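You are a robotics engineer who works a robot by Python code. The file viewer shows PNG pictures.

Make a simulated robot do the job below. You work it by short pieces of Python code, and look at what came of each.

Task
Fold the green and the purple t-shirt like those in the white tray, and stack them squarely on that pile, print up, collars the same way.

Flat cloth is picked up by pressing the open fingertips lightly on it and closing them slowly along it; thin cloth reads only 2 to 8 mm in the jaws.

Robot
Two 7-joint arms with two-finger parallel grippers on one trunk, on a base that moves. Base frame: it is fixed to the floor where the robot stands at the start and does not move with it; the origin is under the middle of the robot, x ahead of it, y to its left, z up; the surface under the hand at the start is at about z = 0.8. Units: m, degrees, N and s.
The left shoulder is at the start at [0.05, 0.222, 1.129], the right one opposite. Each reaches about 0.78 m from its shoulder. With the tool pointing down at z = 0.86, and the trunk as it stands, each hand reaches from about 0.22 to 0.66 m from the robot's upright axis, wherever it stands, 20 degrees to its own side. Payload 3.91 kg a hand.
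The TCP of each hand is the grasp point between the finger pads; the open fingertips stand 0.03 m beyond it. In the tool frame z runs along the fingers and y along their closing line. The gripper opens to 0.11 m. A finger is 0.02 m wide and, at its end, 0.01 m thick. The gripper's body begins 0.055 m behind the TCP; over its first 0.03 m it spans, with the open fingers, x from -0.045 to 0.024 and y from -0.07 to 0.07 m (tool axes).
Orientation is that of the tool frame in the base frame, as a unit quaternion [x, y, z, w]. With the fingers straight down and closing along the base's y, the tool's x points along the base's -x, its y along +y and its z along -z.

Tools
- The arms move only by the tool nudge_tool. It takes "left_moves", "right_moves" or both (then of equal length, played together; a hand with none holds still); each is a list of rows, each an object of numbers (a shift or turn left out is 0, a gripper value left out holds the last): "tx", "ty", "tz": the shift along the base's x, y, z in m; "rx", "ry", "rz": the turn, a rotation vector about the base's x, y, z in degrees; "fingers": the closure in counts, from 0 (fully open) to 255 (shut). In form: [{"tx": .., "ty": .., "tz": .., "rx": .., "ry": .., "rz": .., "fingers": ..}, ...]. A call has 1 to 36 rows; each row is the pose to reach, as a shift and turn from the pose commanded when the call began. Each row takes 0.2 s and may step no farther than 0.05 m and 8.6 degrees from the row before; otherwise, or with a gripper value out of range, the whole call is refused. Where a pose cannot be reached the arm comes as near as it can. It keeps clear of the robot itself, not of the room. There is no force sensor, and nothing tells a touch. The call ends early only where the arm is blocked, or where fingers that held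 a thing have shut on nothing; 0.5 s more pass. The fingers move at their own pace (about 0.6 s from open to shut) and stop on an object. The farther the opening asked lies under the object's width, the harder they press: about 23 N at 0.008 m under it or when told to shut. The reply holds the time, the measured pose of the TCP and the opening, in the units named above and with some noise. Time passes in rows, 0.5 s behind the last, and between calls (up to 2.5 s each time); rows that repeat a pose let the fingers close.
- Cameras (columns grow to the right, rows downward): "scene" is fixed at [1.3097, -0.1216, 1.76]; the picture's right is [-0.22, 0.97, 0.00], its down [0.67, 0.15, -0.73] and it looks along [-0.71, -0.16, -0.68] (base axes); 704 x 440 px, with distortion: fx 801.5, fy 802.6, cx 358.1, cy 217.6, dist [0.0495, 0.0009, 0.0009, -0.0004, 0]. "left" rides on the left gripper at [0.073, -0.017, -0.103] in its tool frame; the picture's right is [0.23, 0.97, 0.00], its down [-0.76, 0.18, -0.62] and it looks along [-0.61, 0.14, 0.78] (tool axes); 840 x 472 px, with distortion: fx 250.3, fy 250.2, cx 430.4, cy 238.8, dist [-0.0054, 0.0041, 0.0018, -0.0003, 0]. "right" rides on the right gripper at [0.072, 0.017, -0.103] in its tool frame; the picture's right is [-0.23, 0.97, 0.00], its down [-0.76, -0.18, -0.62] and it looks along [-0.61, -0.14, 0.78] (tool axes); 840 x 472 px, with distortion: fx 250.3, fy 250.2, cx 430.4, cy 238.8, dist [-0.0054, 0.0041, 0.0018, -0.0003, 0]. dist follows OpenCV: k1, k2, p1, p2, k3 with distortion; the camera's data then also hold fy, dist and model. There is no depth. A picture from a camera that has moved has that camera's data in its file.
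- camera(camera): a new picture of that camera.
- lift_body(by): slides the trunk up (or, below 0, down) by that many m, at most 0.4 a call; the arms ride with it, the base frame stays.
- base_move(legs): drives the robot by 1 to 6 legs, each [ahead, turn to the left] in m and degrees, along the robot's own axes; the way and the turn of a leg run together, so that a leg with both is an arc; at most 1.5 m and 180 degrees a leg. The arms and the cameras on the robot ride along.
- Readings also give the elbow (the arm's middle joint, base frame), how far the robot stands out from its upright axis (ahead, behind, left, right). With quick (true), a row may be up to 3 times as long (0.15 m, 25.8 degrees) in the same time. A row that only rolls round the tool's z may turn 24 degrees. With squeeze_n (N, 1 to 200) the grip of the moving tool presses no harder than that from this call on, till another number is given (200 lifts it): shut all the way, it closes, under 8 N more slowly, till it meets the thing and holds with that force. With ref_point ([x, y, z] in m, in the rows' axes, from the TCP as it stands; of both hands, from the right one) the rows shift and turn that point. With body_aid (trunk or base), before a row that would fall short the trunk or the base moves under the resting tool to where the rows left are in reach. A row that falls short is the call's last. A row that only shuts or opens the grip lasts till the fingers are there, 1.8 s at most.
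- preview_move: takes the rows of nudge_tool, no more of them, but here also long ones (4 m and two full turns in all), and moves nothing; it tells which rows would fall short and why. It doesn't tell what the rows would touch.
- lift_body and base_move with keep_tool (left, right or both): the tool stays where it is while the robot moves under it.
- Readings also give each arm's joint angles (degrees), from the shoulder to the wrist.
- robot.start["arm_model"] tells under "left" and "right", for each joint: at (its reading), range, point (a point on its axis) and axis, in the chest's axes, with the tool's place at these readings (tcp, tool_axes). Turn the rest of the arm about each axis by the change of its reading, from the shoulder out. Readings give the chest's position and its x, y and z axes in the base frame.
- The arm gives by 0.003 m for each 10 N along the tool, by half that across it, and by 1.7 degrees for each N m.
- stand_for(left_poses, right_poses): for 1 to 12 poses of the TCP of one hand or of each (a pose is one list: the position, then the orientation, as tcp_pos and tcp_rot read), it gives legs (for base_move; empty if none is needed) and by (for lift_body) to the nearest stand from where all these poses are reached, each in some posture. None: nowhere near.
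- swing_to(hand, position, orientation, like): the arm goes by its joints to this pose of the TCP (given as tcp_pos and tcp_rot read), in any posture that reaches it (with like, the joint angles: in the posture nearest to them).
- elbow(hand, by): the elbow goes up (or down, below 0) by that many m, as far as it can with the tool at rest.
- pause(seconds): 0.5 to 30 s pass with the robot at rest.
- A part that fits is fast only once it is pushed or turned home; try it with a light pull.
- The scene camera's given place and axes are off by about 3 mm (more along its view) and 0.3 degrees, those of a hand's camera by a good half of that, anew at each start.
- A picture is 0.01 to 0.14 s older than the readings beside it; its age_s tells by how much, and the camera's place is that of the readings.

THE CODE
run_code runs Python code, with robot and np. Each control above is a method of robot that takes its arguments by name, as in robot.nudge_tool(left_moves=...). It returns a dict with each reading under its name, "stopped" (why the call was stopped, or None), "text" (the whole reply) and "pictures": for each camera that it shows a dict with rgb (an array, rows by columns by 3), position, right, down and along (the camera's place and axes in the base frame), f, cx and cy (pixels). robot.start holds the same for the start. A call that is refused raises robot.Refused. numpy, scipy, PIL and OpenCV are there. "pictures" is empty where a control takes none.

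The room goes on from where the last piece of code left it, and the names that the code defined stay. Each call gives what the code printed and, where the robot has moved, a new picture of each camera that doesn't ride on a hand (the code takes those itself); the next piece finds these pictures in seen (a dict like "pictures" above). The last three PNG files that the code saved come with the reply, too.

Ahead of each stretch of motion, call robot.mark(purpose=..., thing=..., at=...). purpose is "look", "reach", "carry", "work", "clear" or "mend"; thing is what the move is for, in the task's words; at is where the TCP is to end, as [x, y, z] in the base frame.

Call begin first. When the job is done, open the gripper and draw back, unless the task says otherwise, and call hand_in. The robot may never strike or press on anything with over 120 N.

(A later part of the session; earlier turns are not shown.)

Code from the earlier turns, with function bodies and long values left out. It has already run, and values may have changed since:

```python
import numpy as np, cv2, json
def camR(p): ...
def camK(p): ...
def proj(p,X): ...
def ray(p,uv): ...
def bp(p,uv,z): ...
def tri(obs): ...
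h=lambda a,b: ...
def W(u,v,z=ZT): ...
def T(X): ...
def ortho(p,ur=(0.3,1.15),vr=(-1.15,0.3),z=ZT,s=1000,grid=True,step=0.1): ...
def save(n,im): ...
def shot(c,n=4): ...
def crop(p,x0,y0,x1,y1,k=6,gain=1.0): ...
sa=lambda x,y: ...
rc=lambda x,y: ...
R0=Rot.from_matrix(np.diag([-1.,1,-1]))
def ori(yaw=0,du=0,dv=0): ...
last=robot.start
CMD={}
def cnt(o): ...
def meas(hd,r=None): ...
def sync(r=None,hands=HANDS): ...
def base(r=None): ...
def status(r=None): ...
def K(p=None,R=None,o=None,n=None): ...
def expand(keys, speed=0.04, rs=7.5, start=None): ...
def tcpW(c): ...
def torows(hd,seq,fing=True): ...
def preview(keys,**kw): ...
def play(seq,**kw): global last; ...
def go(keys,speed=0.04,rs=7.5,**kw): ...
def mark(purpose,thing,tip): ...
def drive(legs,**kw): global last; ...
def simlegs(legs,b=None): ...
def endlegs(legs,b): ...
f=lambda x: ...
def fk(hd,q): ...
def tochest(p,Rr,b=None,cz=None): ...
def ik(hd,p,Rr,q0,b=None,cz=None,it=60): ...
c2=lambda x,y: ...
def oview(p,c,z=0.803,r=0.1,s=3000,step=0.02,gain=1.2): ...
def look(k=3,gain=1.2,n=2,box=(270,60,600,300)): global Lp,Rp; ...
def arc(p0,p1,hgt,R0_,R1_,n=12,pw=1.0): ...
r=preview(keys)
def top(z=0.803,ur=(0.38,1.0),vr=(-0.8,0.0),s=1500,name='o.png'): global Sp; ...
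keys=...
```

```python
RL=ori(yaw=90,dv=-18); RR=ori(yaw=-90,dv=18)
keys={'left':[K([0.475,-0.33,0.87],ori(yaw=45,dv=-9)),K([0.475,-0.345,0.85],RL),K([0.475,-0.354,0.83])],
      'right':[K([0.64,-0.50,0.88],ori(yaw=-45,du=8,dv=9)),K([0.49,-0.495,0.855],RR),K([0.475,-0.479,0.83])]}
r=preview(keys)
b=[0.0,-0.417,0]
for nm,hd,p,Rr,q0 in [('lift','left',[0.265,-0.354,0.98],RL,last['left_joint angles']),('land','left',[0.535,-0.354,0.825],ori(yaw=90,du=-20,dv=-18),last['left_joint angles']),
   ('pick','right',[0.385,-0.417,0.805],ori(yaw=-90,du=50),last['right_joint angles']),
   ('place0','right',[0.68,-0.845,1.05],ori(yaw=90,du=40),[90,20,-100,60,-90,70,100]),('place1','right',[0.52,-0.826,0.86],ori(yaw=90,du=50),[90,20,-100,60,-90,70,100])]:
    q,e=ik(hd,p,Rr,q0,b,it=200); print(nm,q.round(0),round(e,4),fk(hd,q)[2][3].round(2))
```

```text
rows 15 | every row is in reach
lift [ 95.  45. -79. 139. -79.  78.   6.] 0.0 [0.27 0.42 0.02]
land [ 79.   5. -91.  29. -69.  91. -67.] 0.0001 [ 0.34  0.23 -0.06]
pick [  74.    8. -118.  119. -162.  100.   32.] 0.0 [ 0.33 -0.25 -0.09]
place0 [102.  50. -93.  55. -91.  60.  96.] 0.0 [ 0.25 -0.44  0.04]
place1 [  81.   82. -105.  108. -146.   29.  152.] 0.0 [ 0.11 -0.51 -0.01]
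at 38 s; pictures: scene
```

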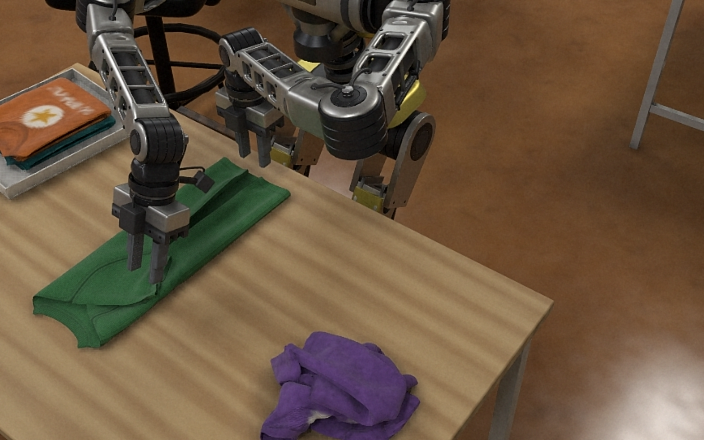

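```python
mark('reach','green t-shirt',[0.475,-0.354,0.805])
go(keys)
look(k=2,box=(180,20,680,320))
save('o.png',np.hstack([oview(Lp,(0.5,-0.39),z=0.806),oview(Rp,(0.5,-0.44),z=0.806)]))
```

```text
t 41.5 stopped None base [ 0.221 -0.416  0.836] chest z 1.1293
left tip [ 0.4745 -0.3546  0.83  ] err mm [-0.5 -0.6  0. ] ang 0.2 open 0.0361 elbow [0.48 0.   1.06] q [71.4, 43.9, -94.7, 138.3, -113.5, 70.6, 4.4]
right tip [ 0.4743 -0.479   0.8306] err mm [-0.7  0.   0.6] ang 0.1 open 0.0358 elbow [ 0.5  -0.83  1.11] q [86.5, 43.5, -110.4, 139.9, -113.2, 59.8, 11.5]
at 41 s; pictures: scene, lr.png, o.png
```

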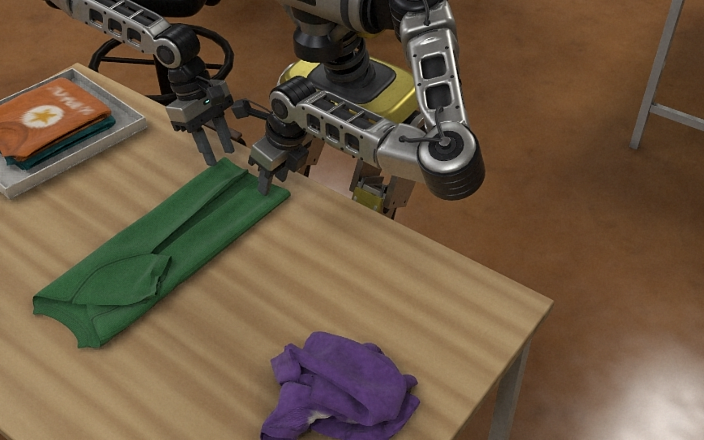

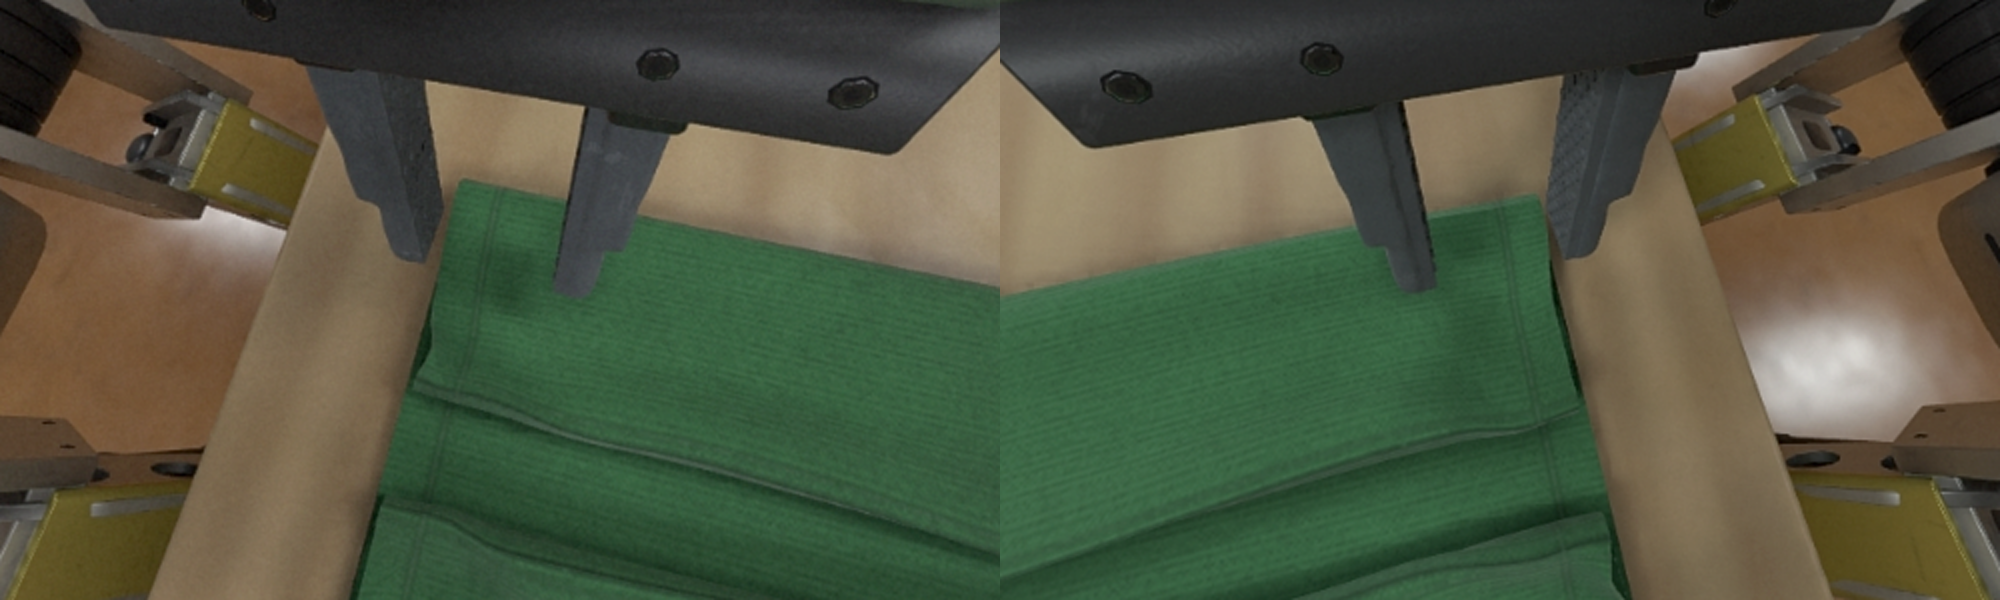

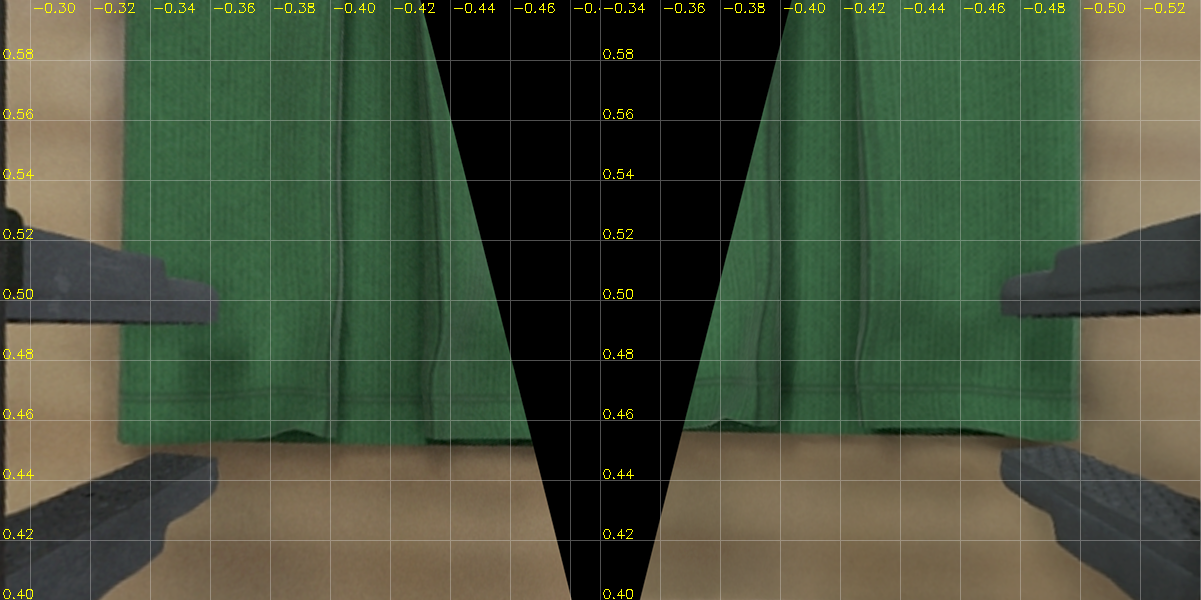

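```python
zc=0.8045
go({'left':[K([0.474,-0.357,0.812],n=1),K([0.474,-0.357,zc],n=2),K([0.485,-0.357,zc],o=0.012,n=6),K([0.487,-0.357,zc],o=0.0,n=1)],
    'right':[K([0.474,-0.473,0.812],n=1),K([0.474,-0.473,zc],n=2),K([0.485,-0.473,zc],o=0.012,n=6),K([0.487,-0.473,zc],o=0.0,n=1)]})
look()
```

```text
t 44.0 stopped None base [ 0.221 -0.416  0.836] chest z 1.1297
left tip [ 0.4859 -0.3576  0.807 ] err mm [-1.1 -0.6  2.5] ang 0.4 open 0.0077 elbow [ 0.47 -0.    1.04] q [68.6, 43.2, -96.1, 133.8, -115.9, 67.8, 1.2]
right tip [ 0.4859 -0.4726  0.807 ] err mm [-1.1  0.4  2.5] ang 0.1 open 0.0076 elbow [ 0.51 -0.82  1.1 ] q [84.1, 41.3, -112.5, 135.0, -115.6, 57.1, 10.0]
at 44 s; pictures: scene, lr.png
```

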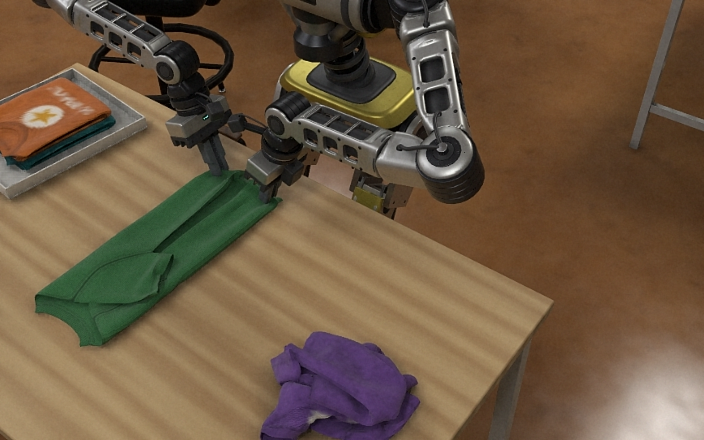

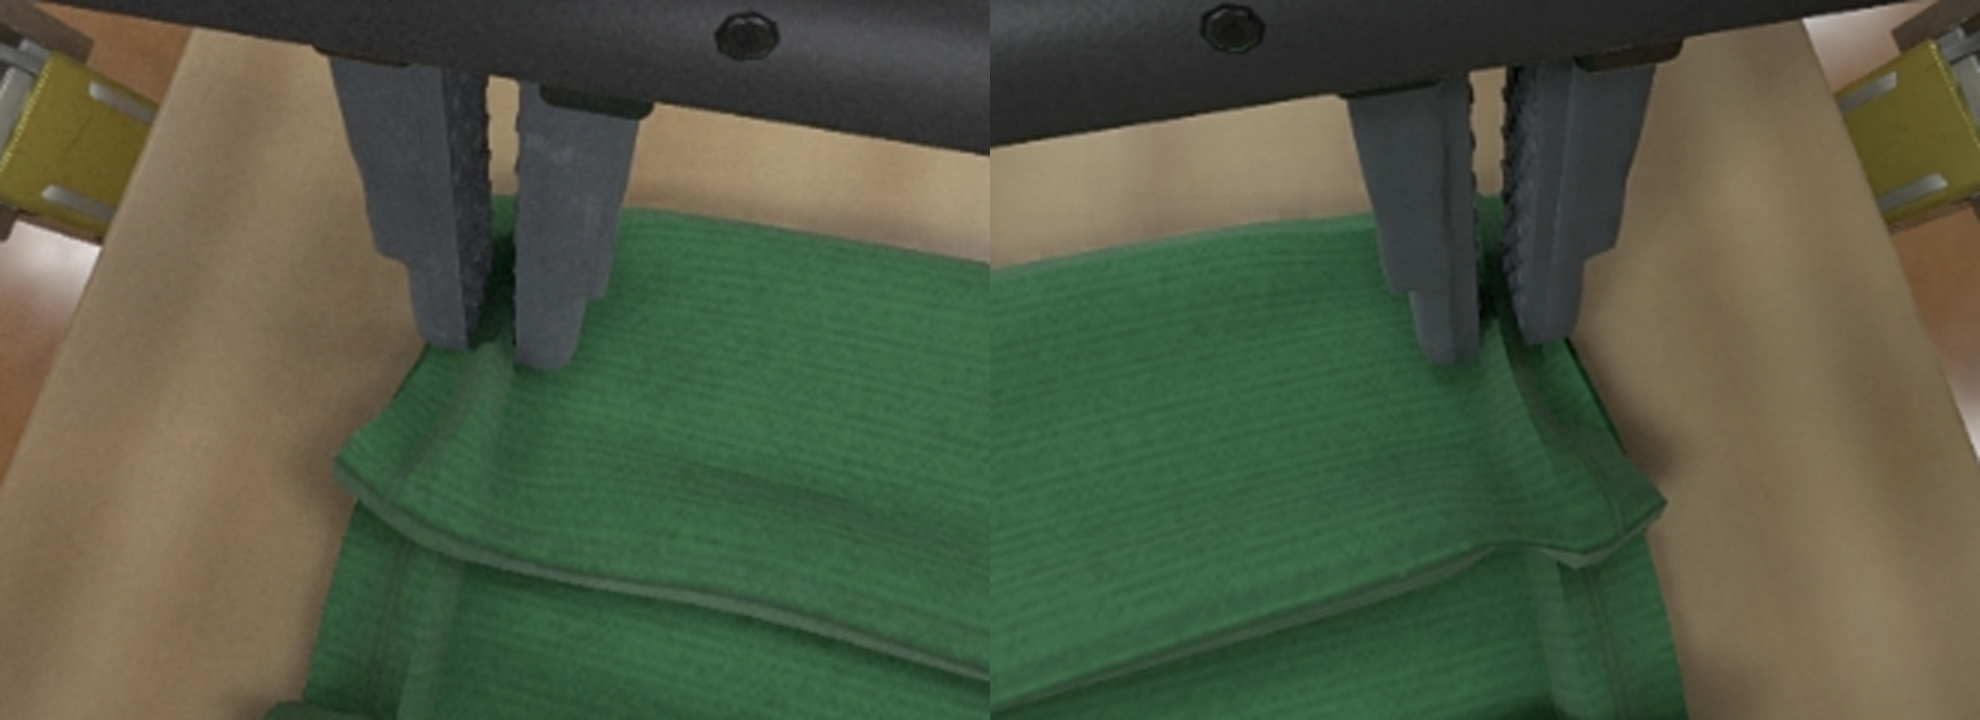

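```python
keys={'left':[K([0.495,-0.357,0.85],n=3),K([0.52,-0.356,0.94],n=4)],'right':[K([0.495,-0.473,0.85],n=3),K([0.52,-0.474,0.94],n=4)]}
r=preview(keys)
mark('work','green t-shirt',[0.53,-0.357,0.825])
if 'every row' in r['text']:
    if go(keys): drive([[-0.225,-0.8]]); print(last['text'][-200:])
look(k=2,box=(180,20,680,320)); top(ur=(0.2,0.95))
```

```text
rows 7 | every row is in reach
t 46.6 stopped None base [ 0.221 -0.416  0.836] chest z 1.1276
left tip [ 0.5196 -0.3564  0.9397] err mm [-0.4 -0.4 -0.3] ang 0.1 open 0.0073 elbow [ 0.49 -0.    1.12] q [87.2, 42.9, -82.2, 132.5, -86.9, 77.6, -1.5]
right tip [ 0.5198 -0.4739  0.9393] err mm [-0.2  0.1 -0.7] ang 0.1 open 0.0074 elbow [ 0.5  -0.83  1.17] q [102.4, 44.5, -97.9, 134.1, -83.0, 66.4, -0.2]
t 48.6 stopped None base [-0.001 -0.419  0.036] chest z 1.1276
left tip [ 0.2961 -0.3635  0.9401] err mm [0. 0. 0.] ang 0.0 open 0.0073 elbow [ 0.27 -0.01  1.12] q [87.3, 43.0, -82.1, 132.5, -86.9, 77.6, -1.5]
right tip [ 0.2944 -0.4812  0.9394] err mm [0. 0. 0.] ang 0.0 open 0.0074 elbow [ 0.27 -0.84  1.17] q [102.4, 44.5, -97.9, 134.1, -83.0, 66.4, -0.2]
eading: [-0.1705, -0.3831, -23.8]
stands out: [0.36, 0.29, 0.47, 0.48]
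chest position: [-0.1751, -0.3825, 1.1276]
chest axes: [[0.9164, -0.4002, 0.0002], [0.4002, 0.9164, 0.0], [-0.0002, 0.0001, 1.0]]
at 49 s; pictures: scene, lr.png, o.png
```

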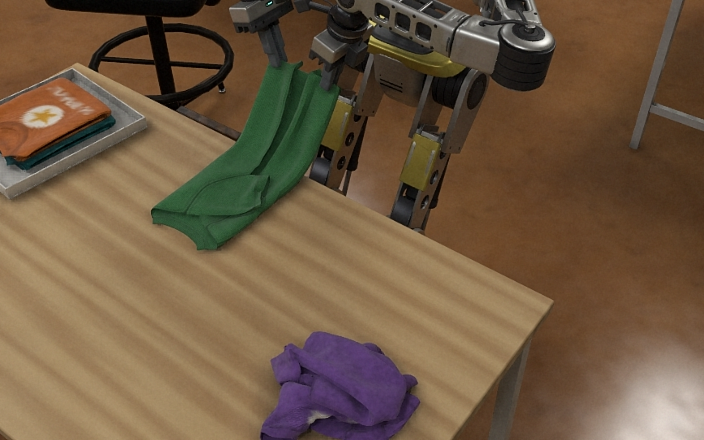

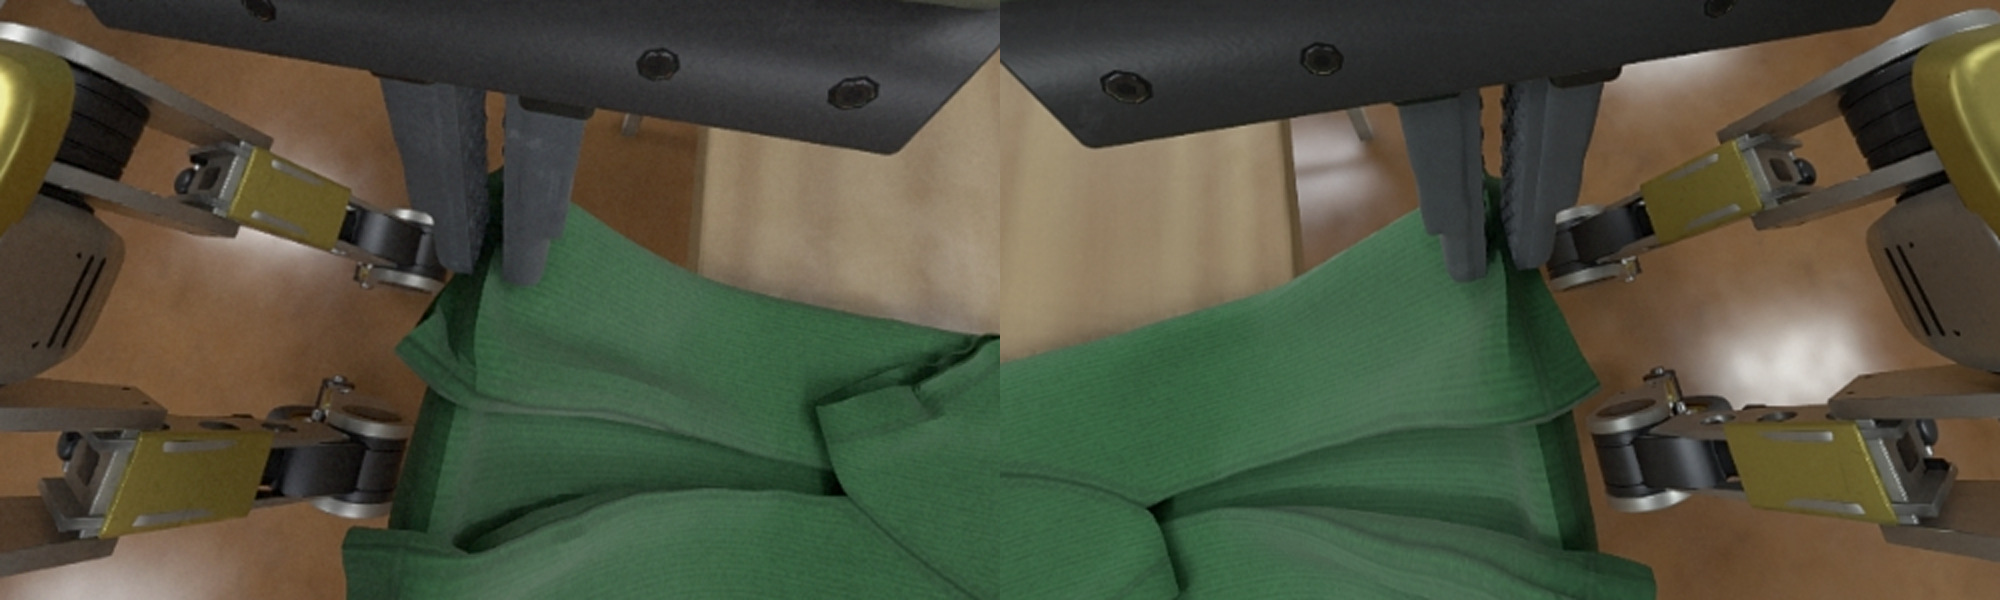

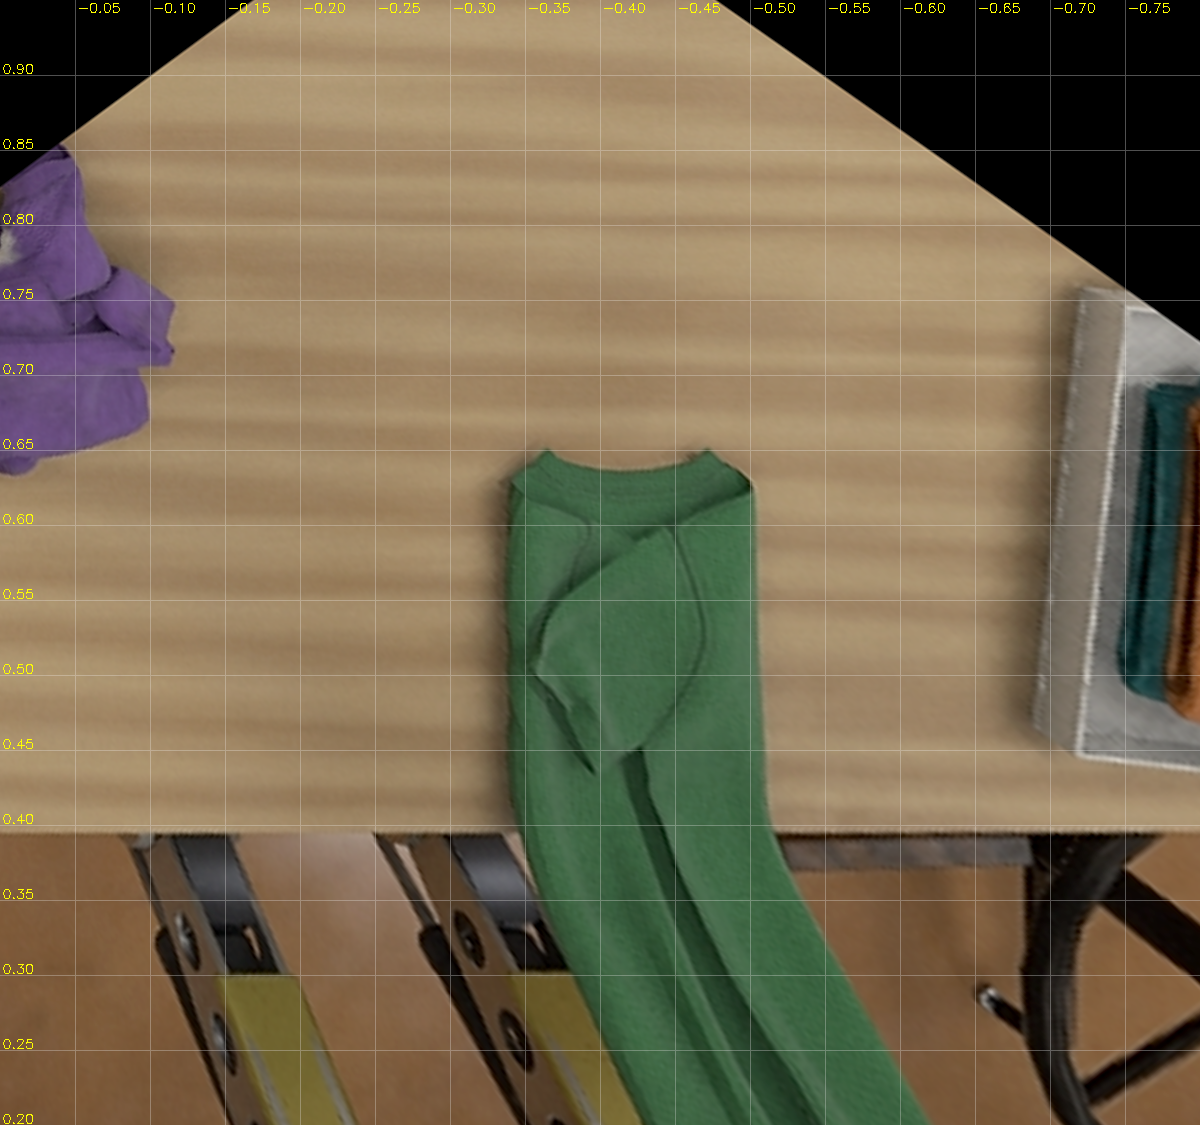

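```python
keys={'left':[K([0.298,-0.363,1.025],RL,n=5)],'right':[K([0.298,-0.481,1.025],RR,n=5)]}
r=preview(keys)
if 'every row' in r['text']: go(keys)
look(k=2,box=(180,20,680,320)); top(ur=(0.2,0.75),vr=(-0.7,-0.1),s=2000)
```

```text
rows 5 | every row is in reach
t 50.4 stopped None base [-0.007 -0.422 -0.164] chest z 1.1276
left tip [ 0.2971 -0.3631  1.0251] err mm [-0.9 -0.1  0.1] ang 0.3 open 0.0073 elbow [ 0.28 -0.02  1.16] q [96.6, 41.0, -72.8, 128.1, -72.2, 85.4, -0.5]
right tip [ 0.2977 -0.481   1.0252] err mm [-0.3  0.   0.2] ang 0.2 open 0.0074 elbow [ 0.26 -0.83  1.21] q [110.4, 44.0, -87.4, 128.7, -66.7, 75.7, -4.4]
at 51 s; pictures: scene, lr.png, o.png
```

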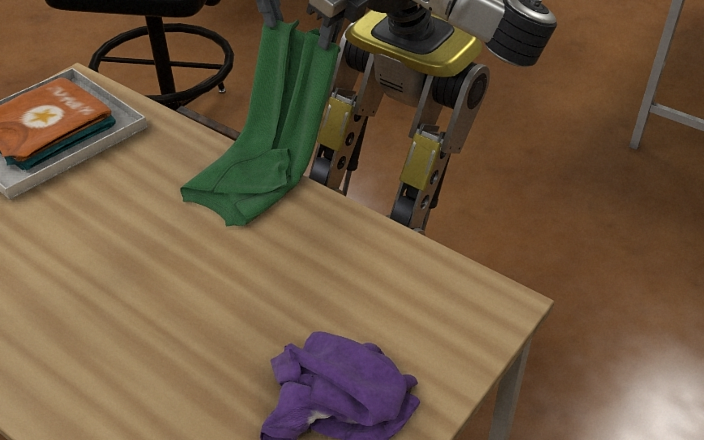

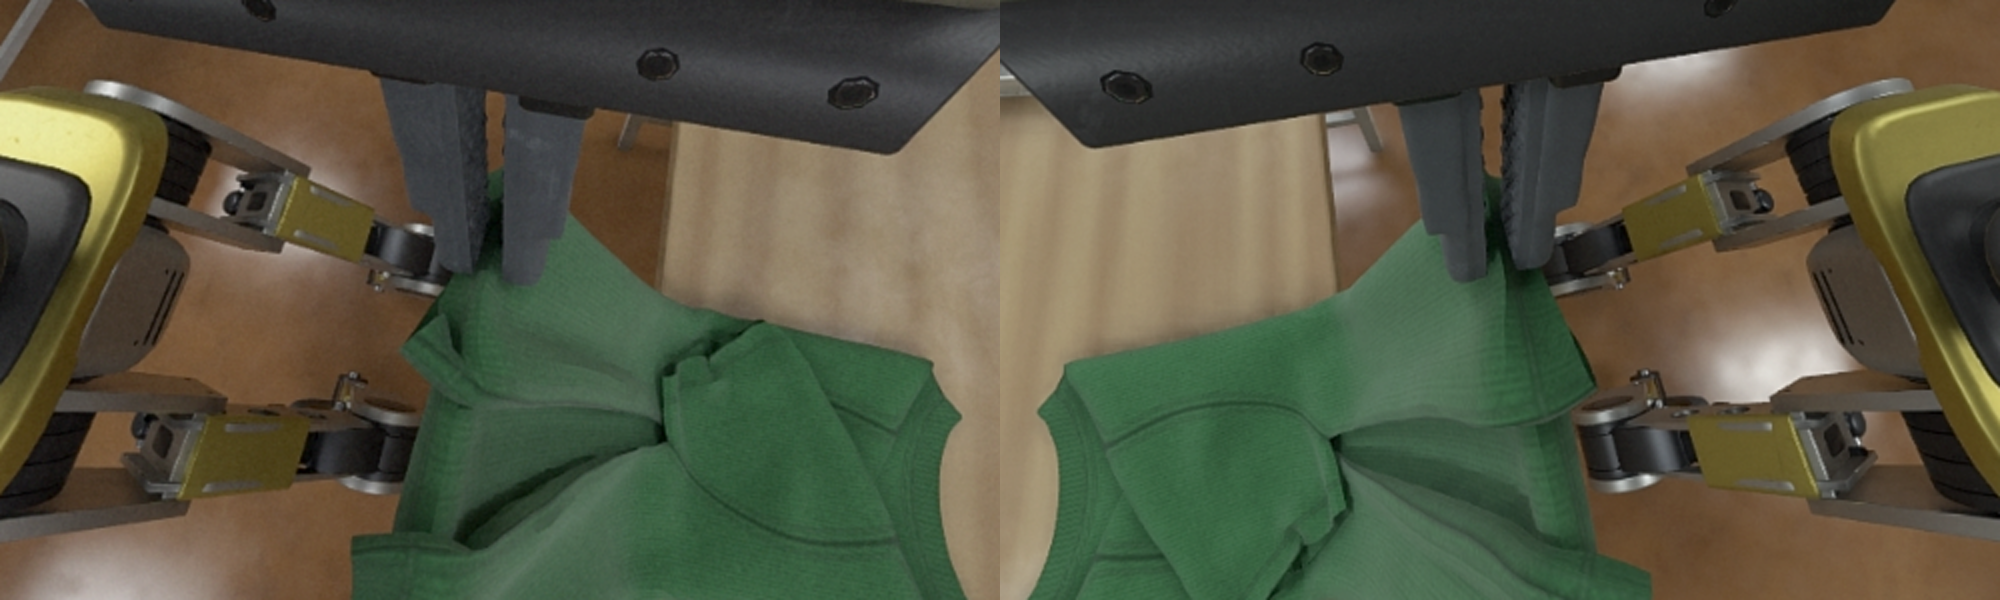

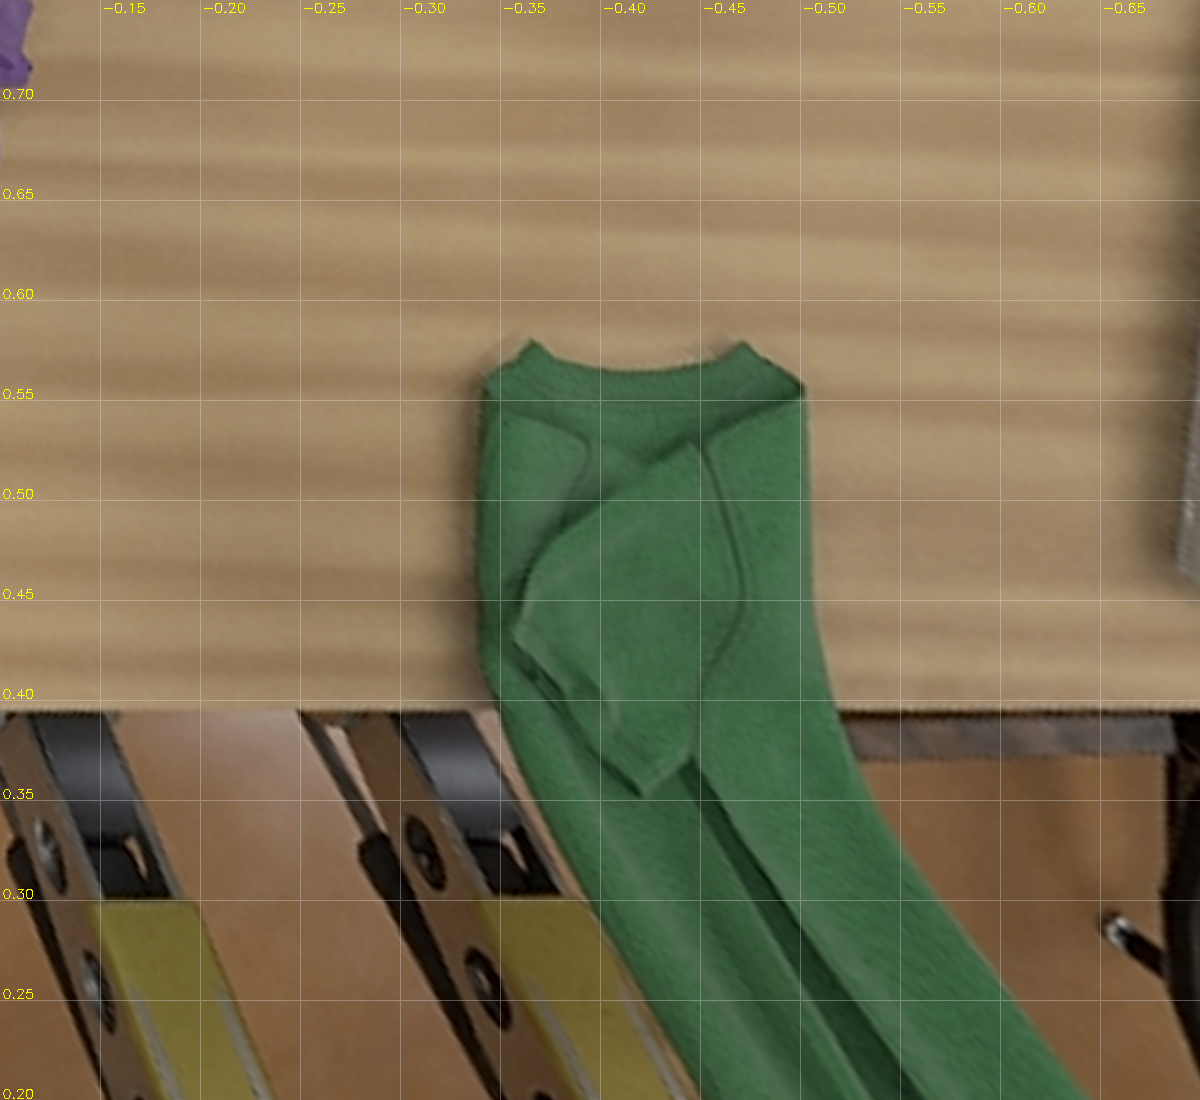

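```python
path=[(0.35,0.995,0),(0.41,0.965,-5),(0.47,0.915,-10),(0.513,0.86,-16),(0.531,0.828,-20)]
keys={'left':[K([u,-0.361,z],ori(du=d)*R0.inv()*RL) for u,z,d in path],'right':[K([u,-0.479,z],ori(du=d)*R0.inv()*RR) for u,z,d in path]}
r=preview(keys,speed=0.025)
if 'every row' in r['text']: go(keys,speed=0.025)
look(k=2,box=(180,20,680,320)); top(z=0.808,ur=(0.25,0.7),vr=(-0.7,-0.1),s=2000)
```

```text
rows 15 | every row is in reach
t 54.6 stopped None base [-0.007 -0.422 -0.164] chest z 1.1312
left tip [ 0.5309 -0.3609  0.8279] err mm [-0.1  0.1 -0.1] ang 0.2 open 0.007 elbow [ 0.33 -0.19  1.07] q [77.6, 4.6, -83.5, 29.2, -76.2, 92.1, -63.9]
right tip [ 0.5313 -0.4788  0.8281] err mm [0.3 0.2 0.1] ang 0.2 open 0.0071 elbow [ 0.34 -0.65  1.08] q [80.4, 5.2, -94.9, 29.6, -64.9, 89.4, -64.4]
at 56 s; pictures: scene, lr.png, o.png
```

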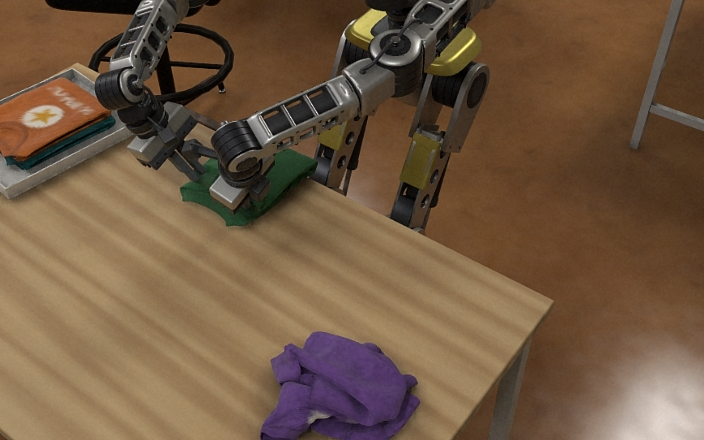

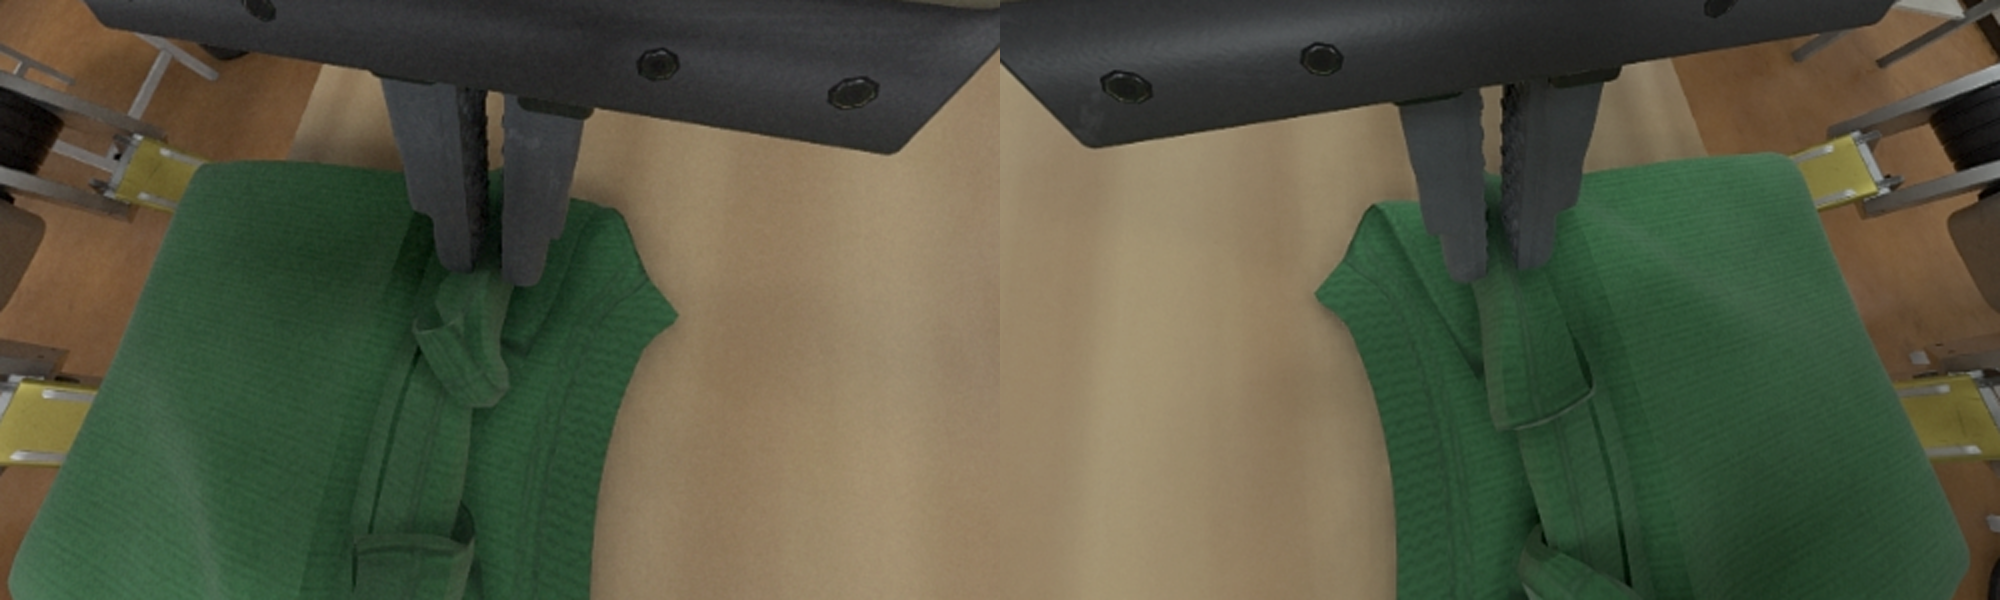

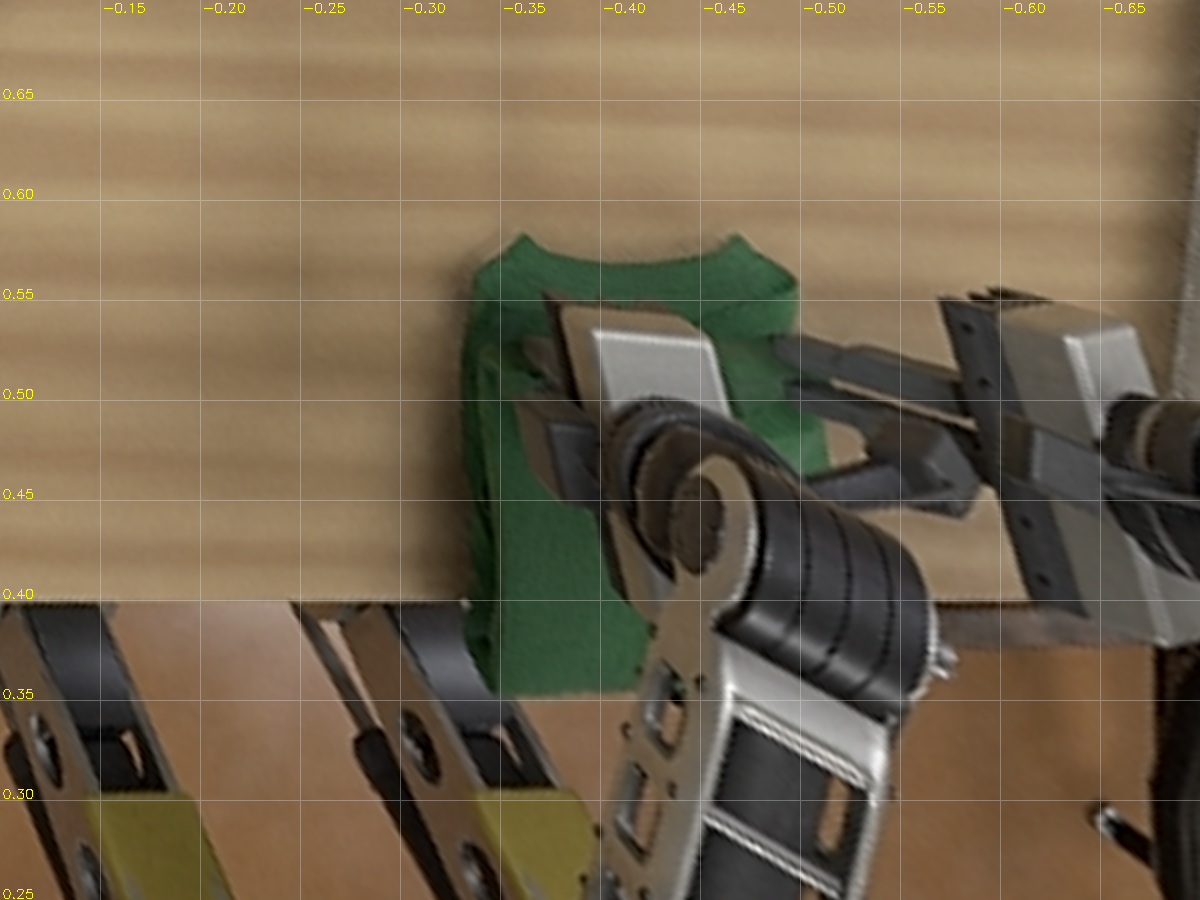

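```python
mark('clear','green t-shirt',[0.58,-0.36,0.87])
lean=lambda d,Rr: ori(du=d)*R0.inv()*Rr
path=[(0.520,0.833,-10,0.045,4),(0.520,0.827,-3,0.045,2),(0.590,0.820,5,0.045,6),(0.585,0.87,5,0.045,2)]
keys={'left':[K([u,-0.361,z],lean(d,RL),o,n) for u,z,d,o,n in path],'right':[K([u,-0.479,z],lean(d,RR),o,n) for u,z,d,o,n in path]}
r=preview(keys)
if 'every row' in r['text']: go(keys)
look(k=2,box=(180,20,680,320)); top(z=0.808,ur=(0.25,0.7),vr=(-0.7,-0.1),s=2000)
```

```text
rows 14 | every row is in reach
t 59.3 stopped None base [-0.007 -0.423 -0.164] chest z 1.1294
left tip [ 0.5857 -0.361   0.87  ] err mm [ 0.7 -0.  -0. ] ang 0.2 open 0.0449 elbow [ 0.33 -0.13  1.09] q [81.5, 17.0, -83.6, 56.1, -87.4, 73.8, -54.1]
right tip [ 0.5856 -0.4788  0.8701] err mm [0.6 0.2 0.1] ang 0.3 open 0.0444 elbow [ 0.33 -0.71  1.12] q [87.9, 17.5, -97.3, 56.6, -75.5, 67.7, -54.7]
at 59 s; pictures: scene, lr.png, o.png
```

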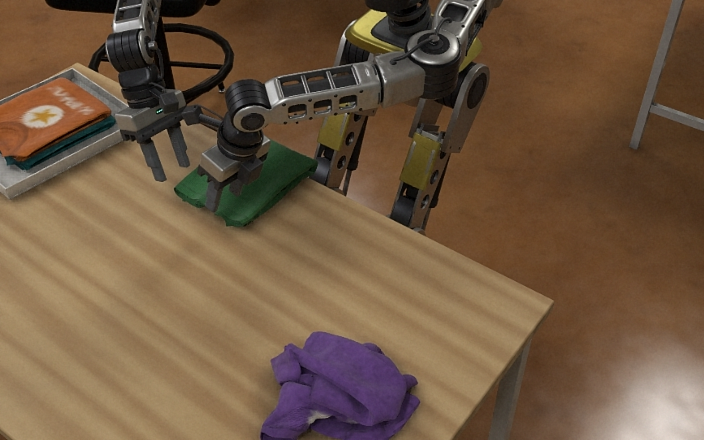

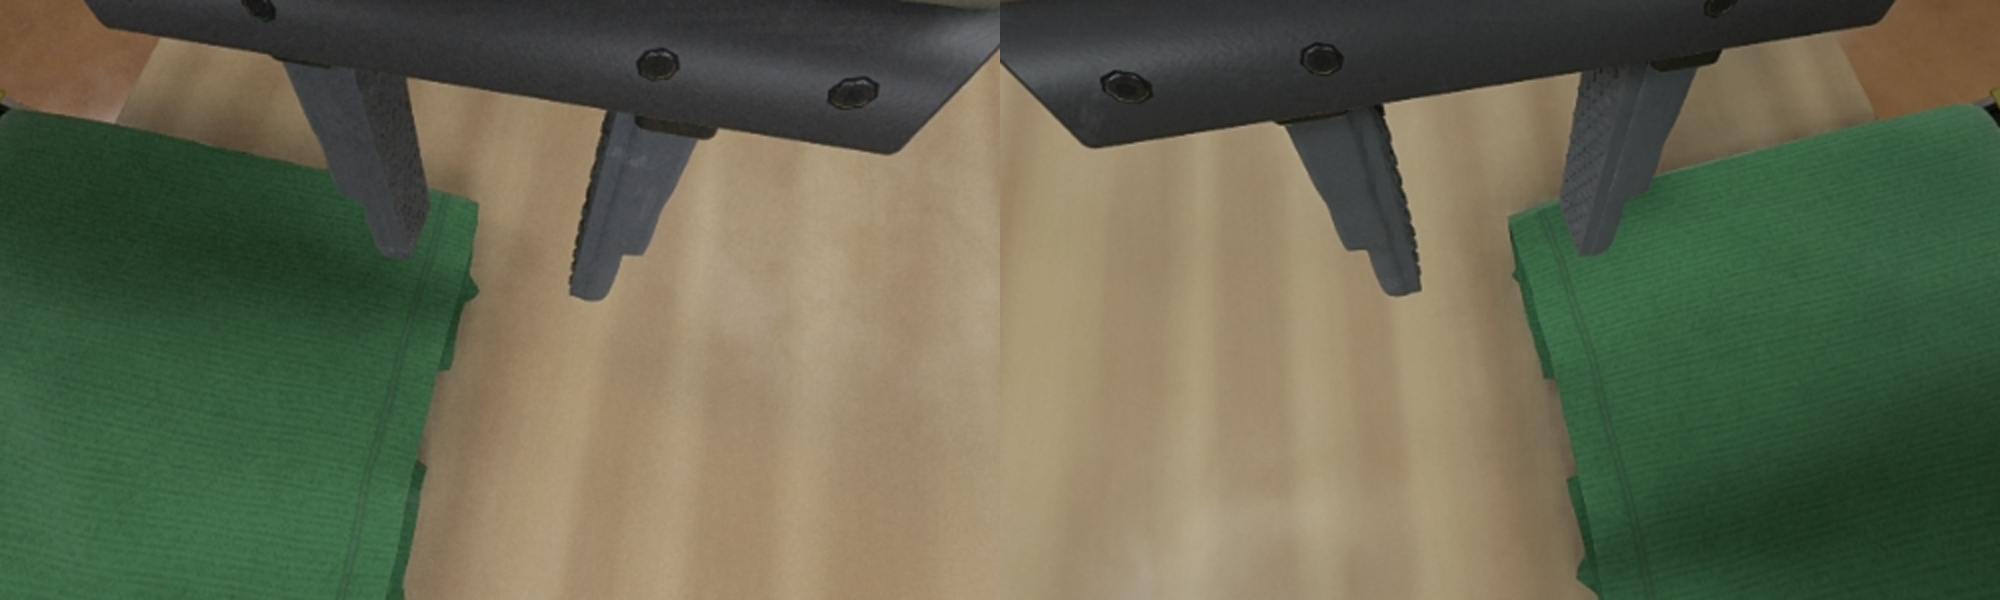

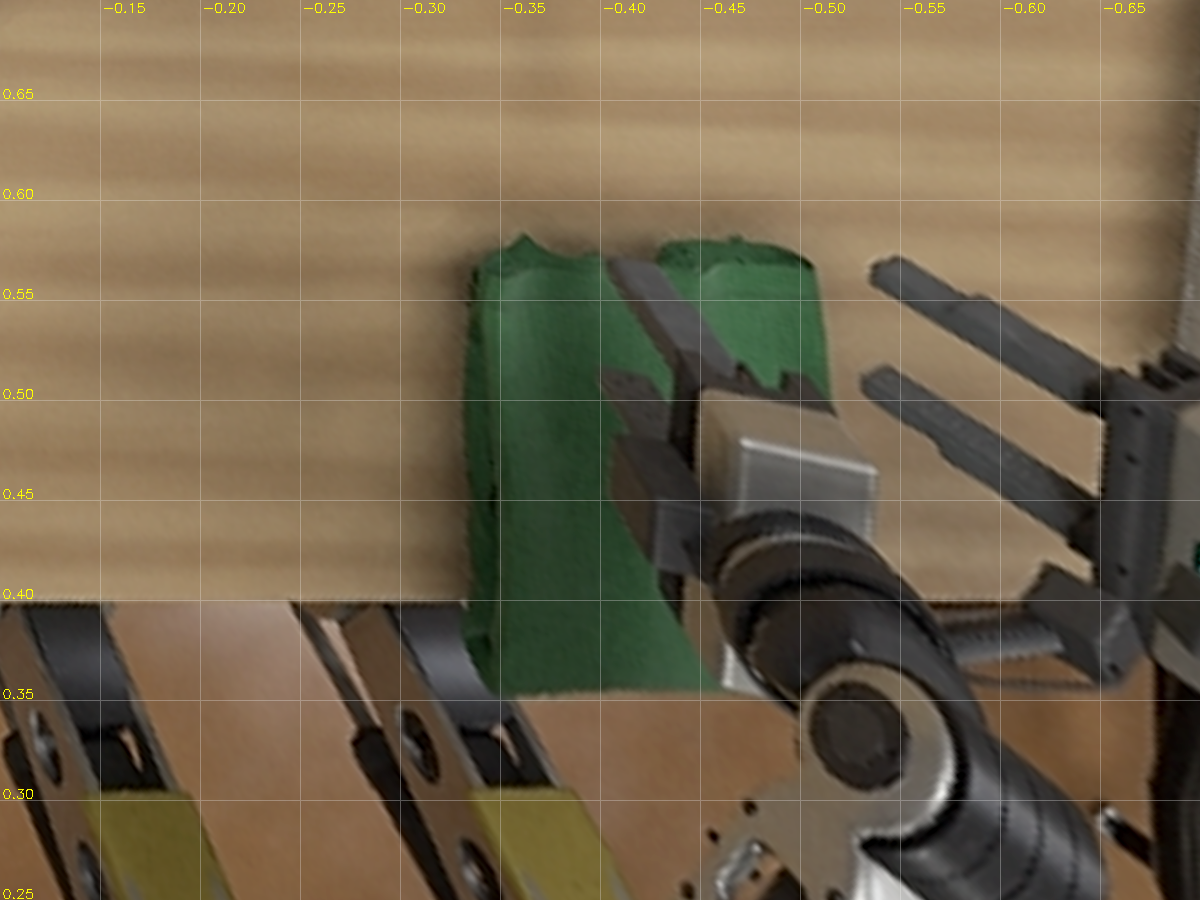

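```python
RG=ori(yaw=-90,du=48)
keys={'left':[K([0.52,-0.25,0.93],ori(yaw=55,dv=-10),0.06),K([0.42,-0.16,0.98],ori(yaw=10),0.06),K([0.40,-0.15,0.99],ori(yaw=0),0.06)],
      'right':[K([0.48,-0.46,0.91],ori(yaw=-90,du=20,dv=8),0.06),K([0.375,-0.425,0.885],RG,0.07),K([0.367,-0.421,0.835],RG,0.07)]}
r=preview(keys)
mark('reach','green t-shirt',[0.385,-0.421,0.808])
if 'every row' in r['text']: go(keys)
look(k=2,box=(60,0,560,330)); top(z=0.808,ur=(0.25,0.7),vr=(-0.7,-0.1),s=2000)
```

```text
rows 14 | every row is in reach
t 62.6 stopped None base [-0.007 -0.423 -0.164] chest z 1.1276
left tip [ 0.4006 -0.1499  0.9904] err mm [0.6 0.1 0.4] ang 0.3 open 0.0601 elbow [0.2  0.05 1.15] q [95.8, 60.8, -81.1, 109.8, -82.6, 101.9, -130.1]
right tip [ 0.3673 -0.4212  0.8355] err mm [ 0.3 -0.2  0.5] ang 0.1 open 0.0704 elbow [ 0.34 -0.63  1.13] q [93.0, 0.3, -124.6, 124.4, -144.3, 93.8, 47.1]
at 63 s; pictures: scene, lr.png, o.png
```

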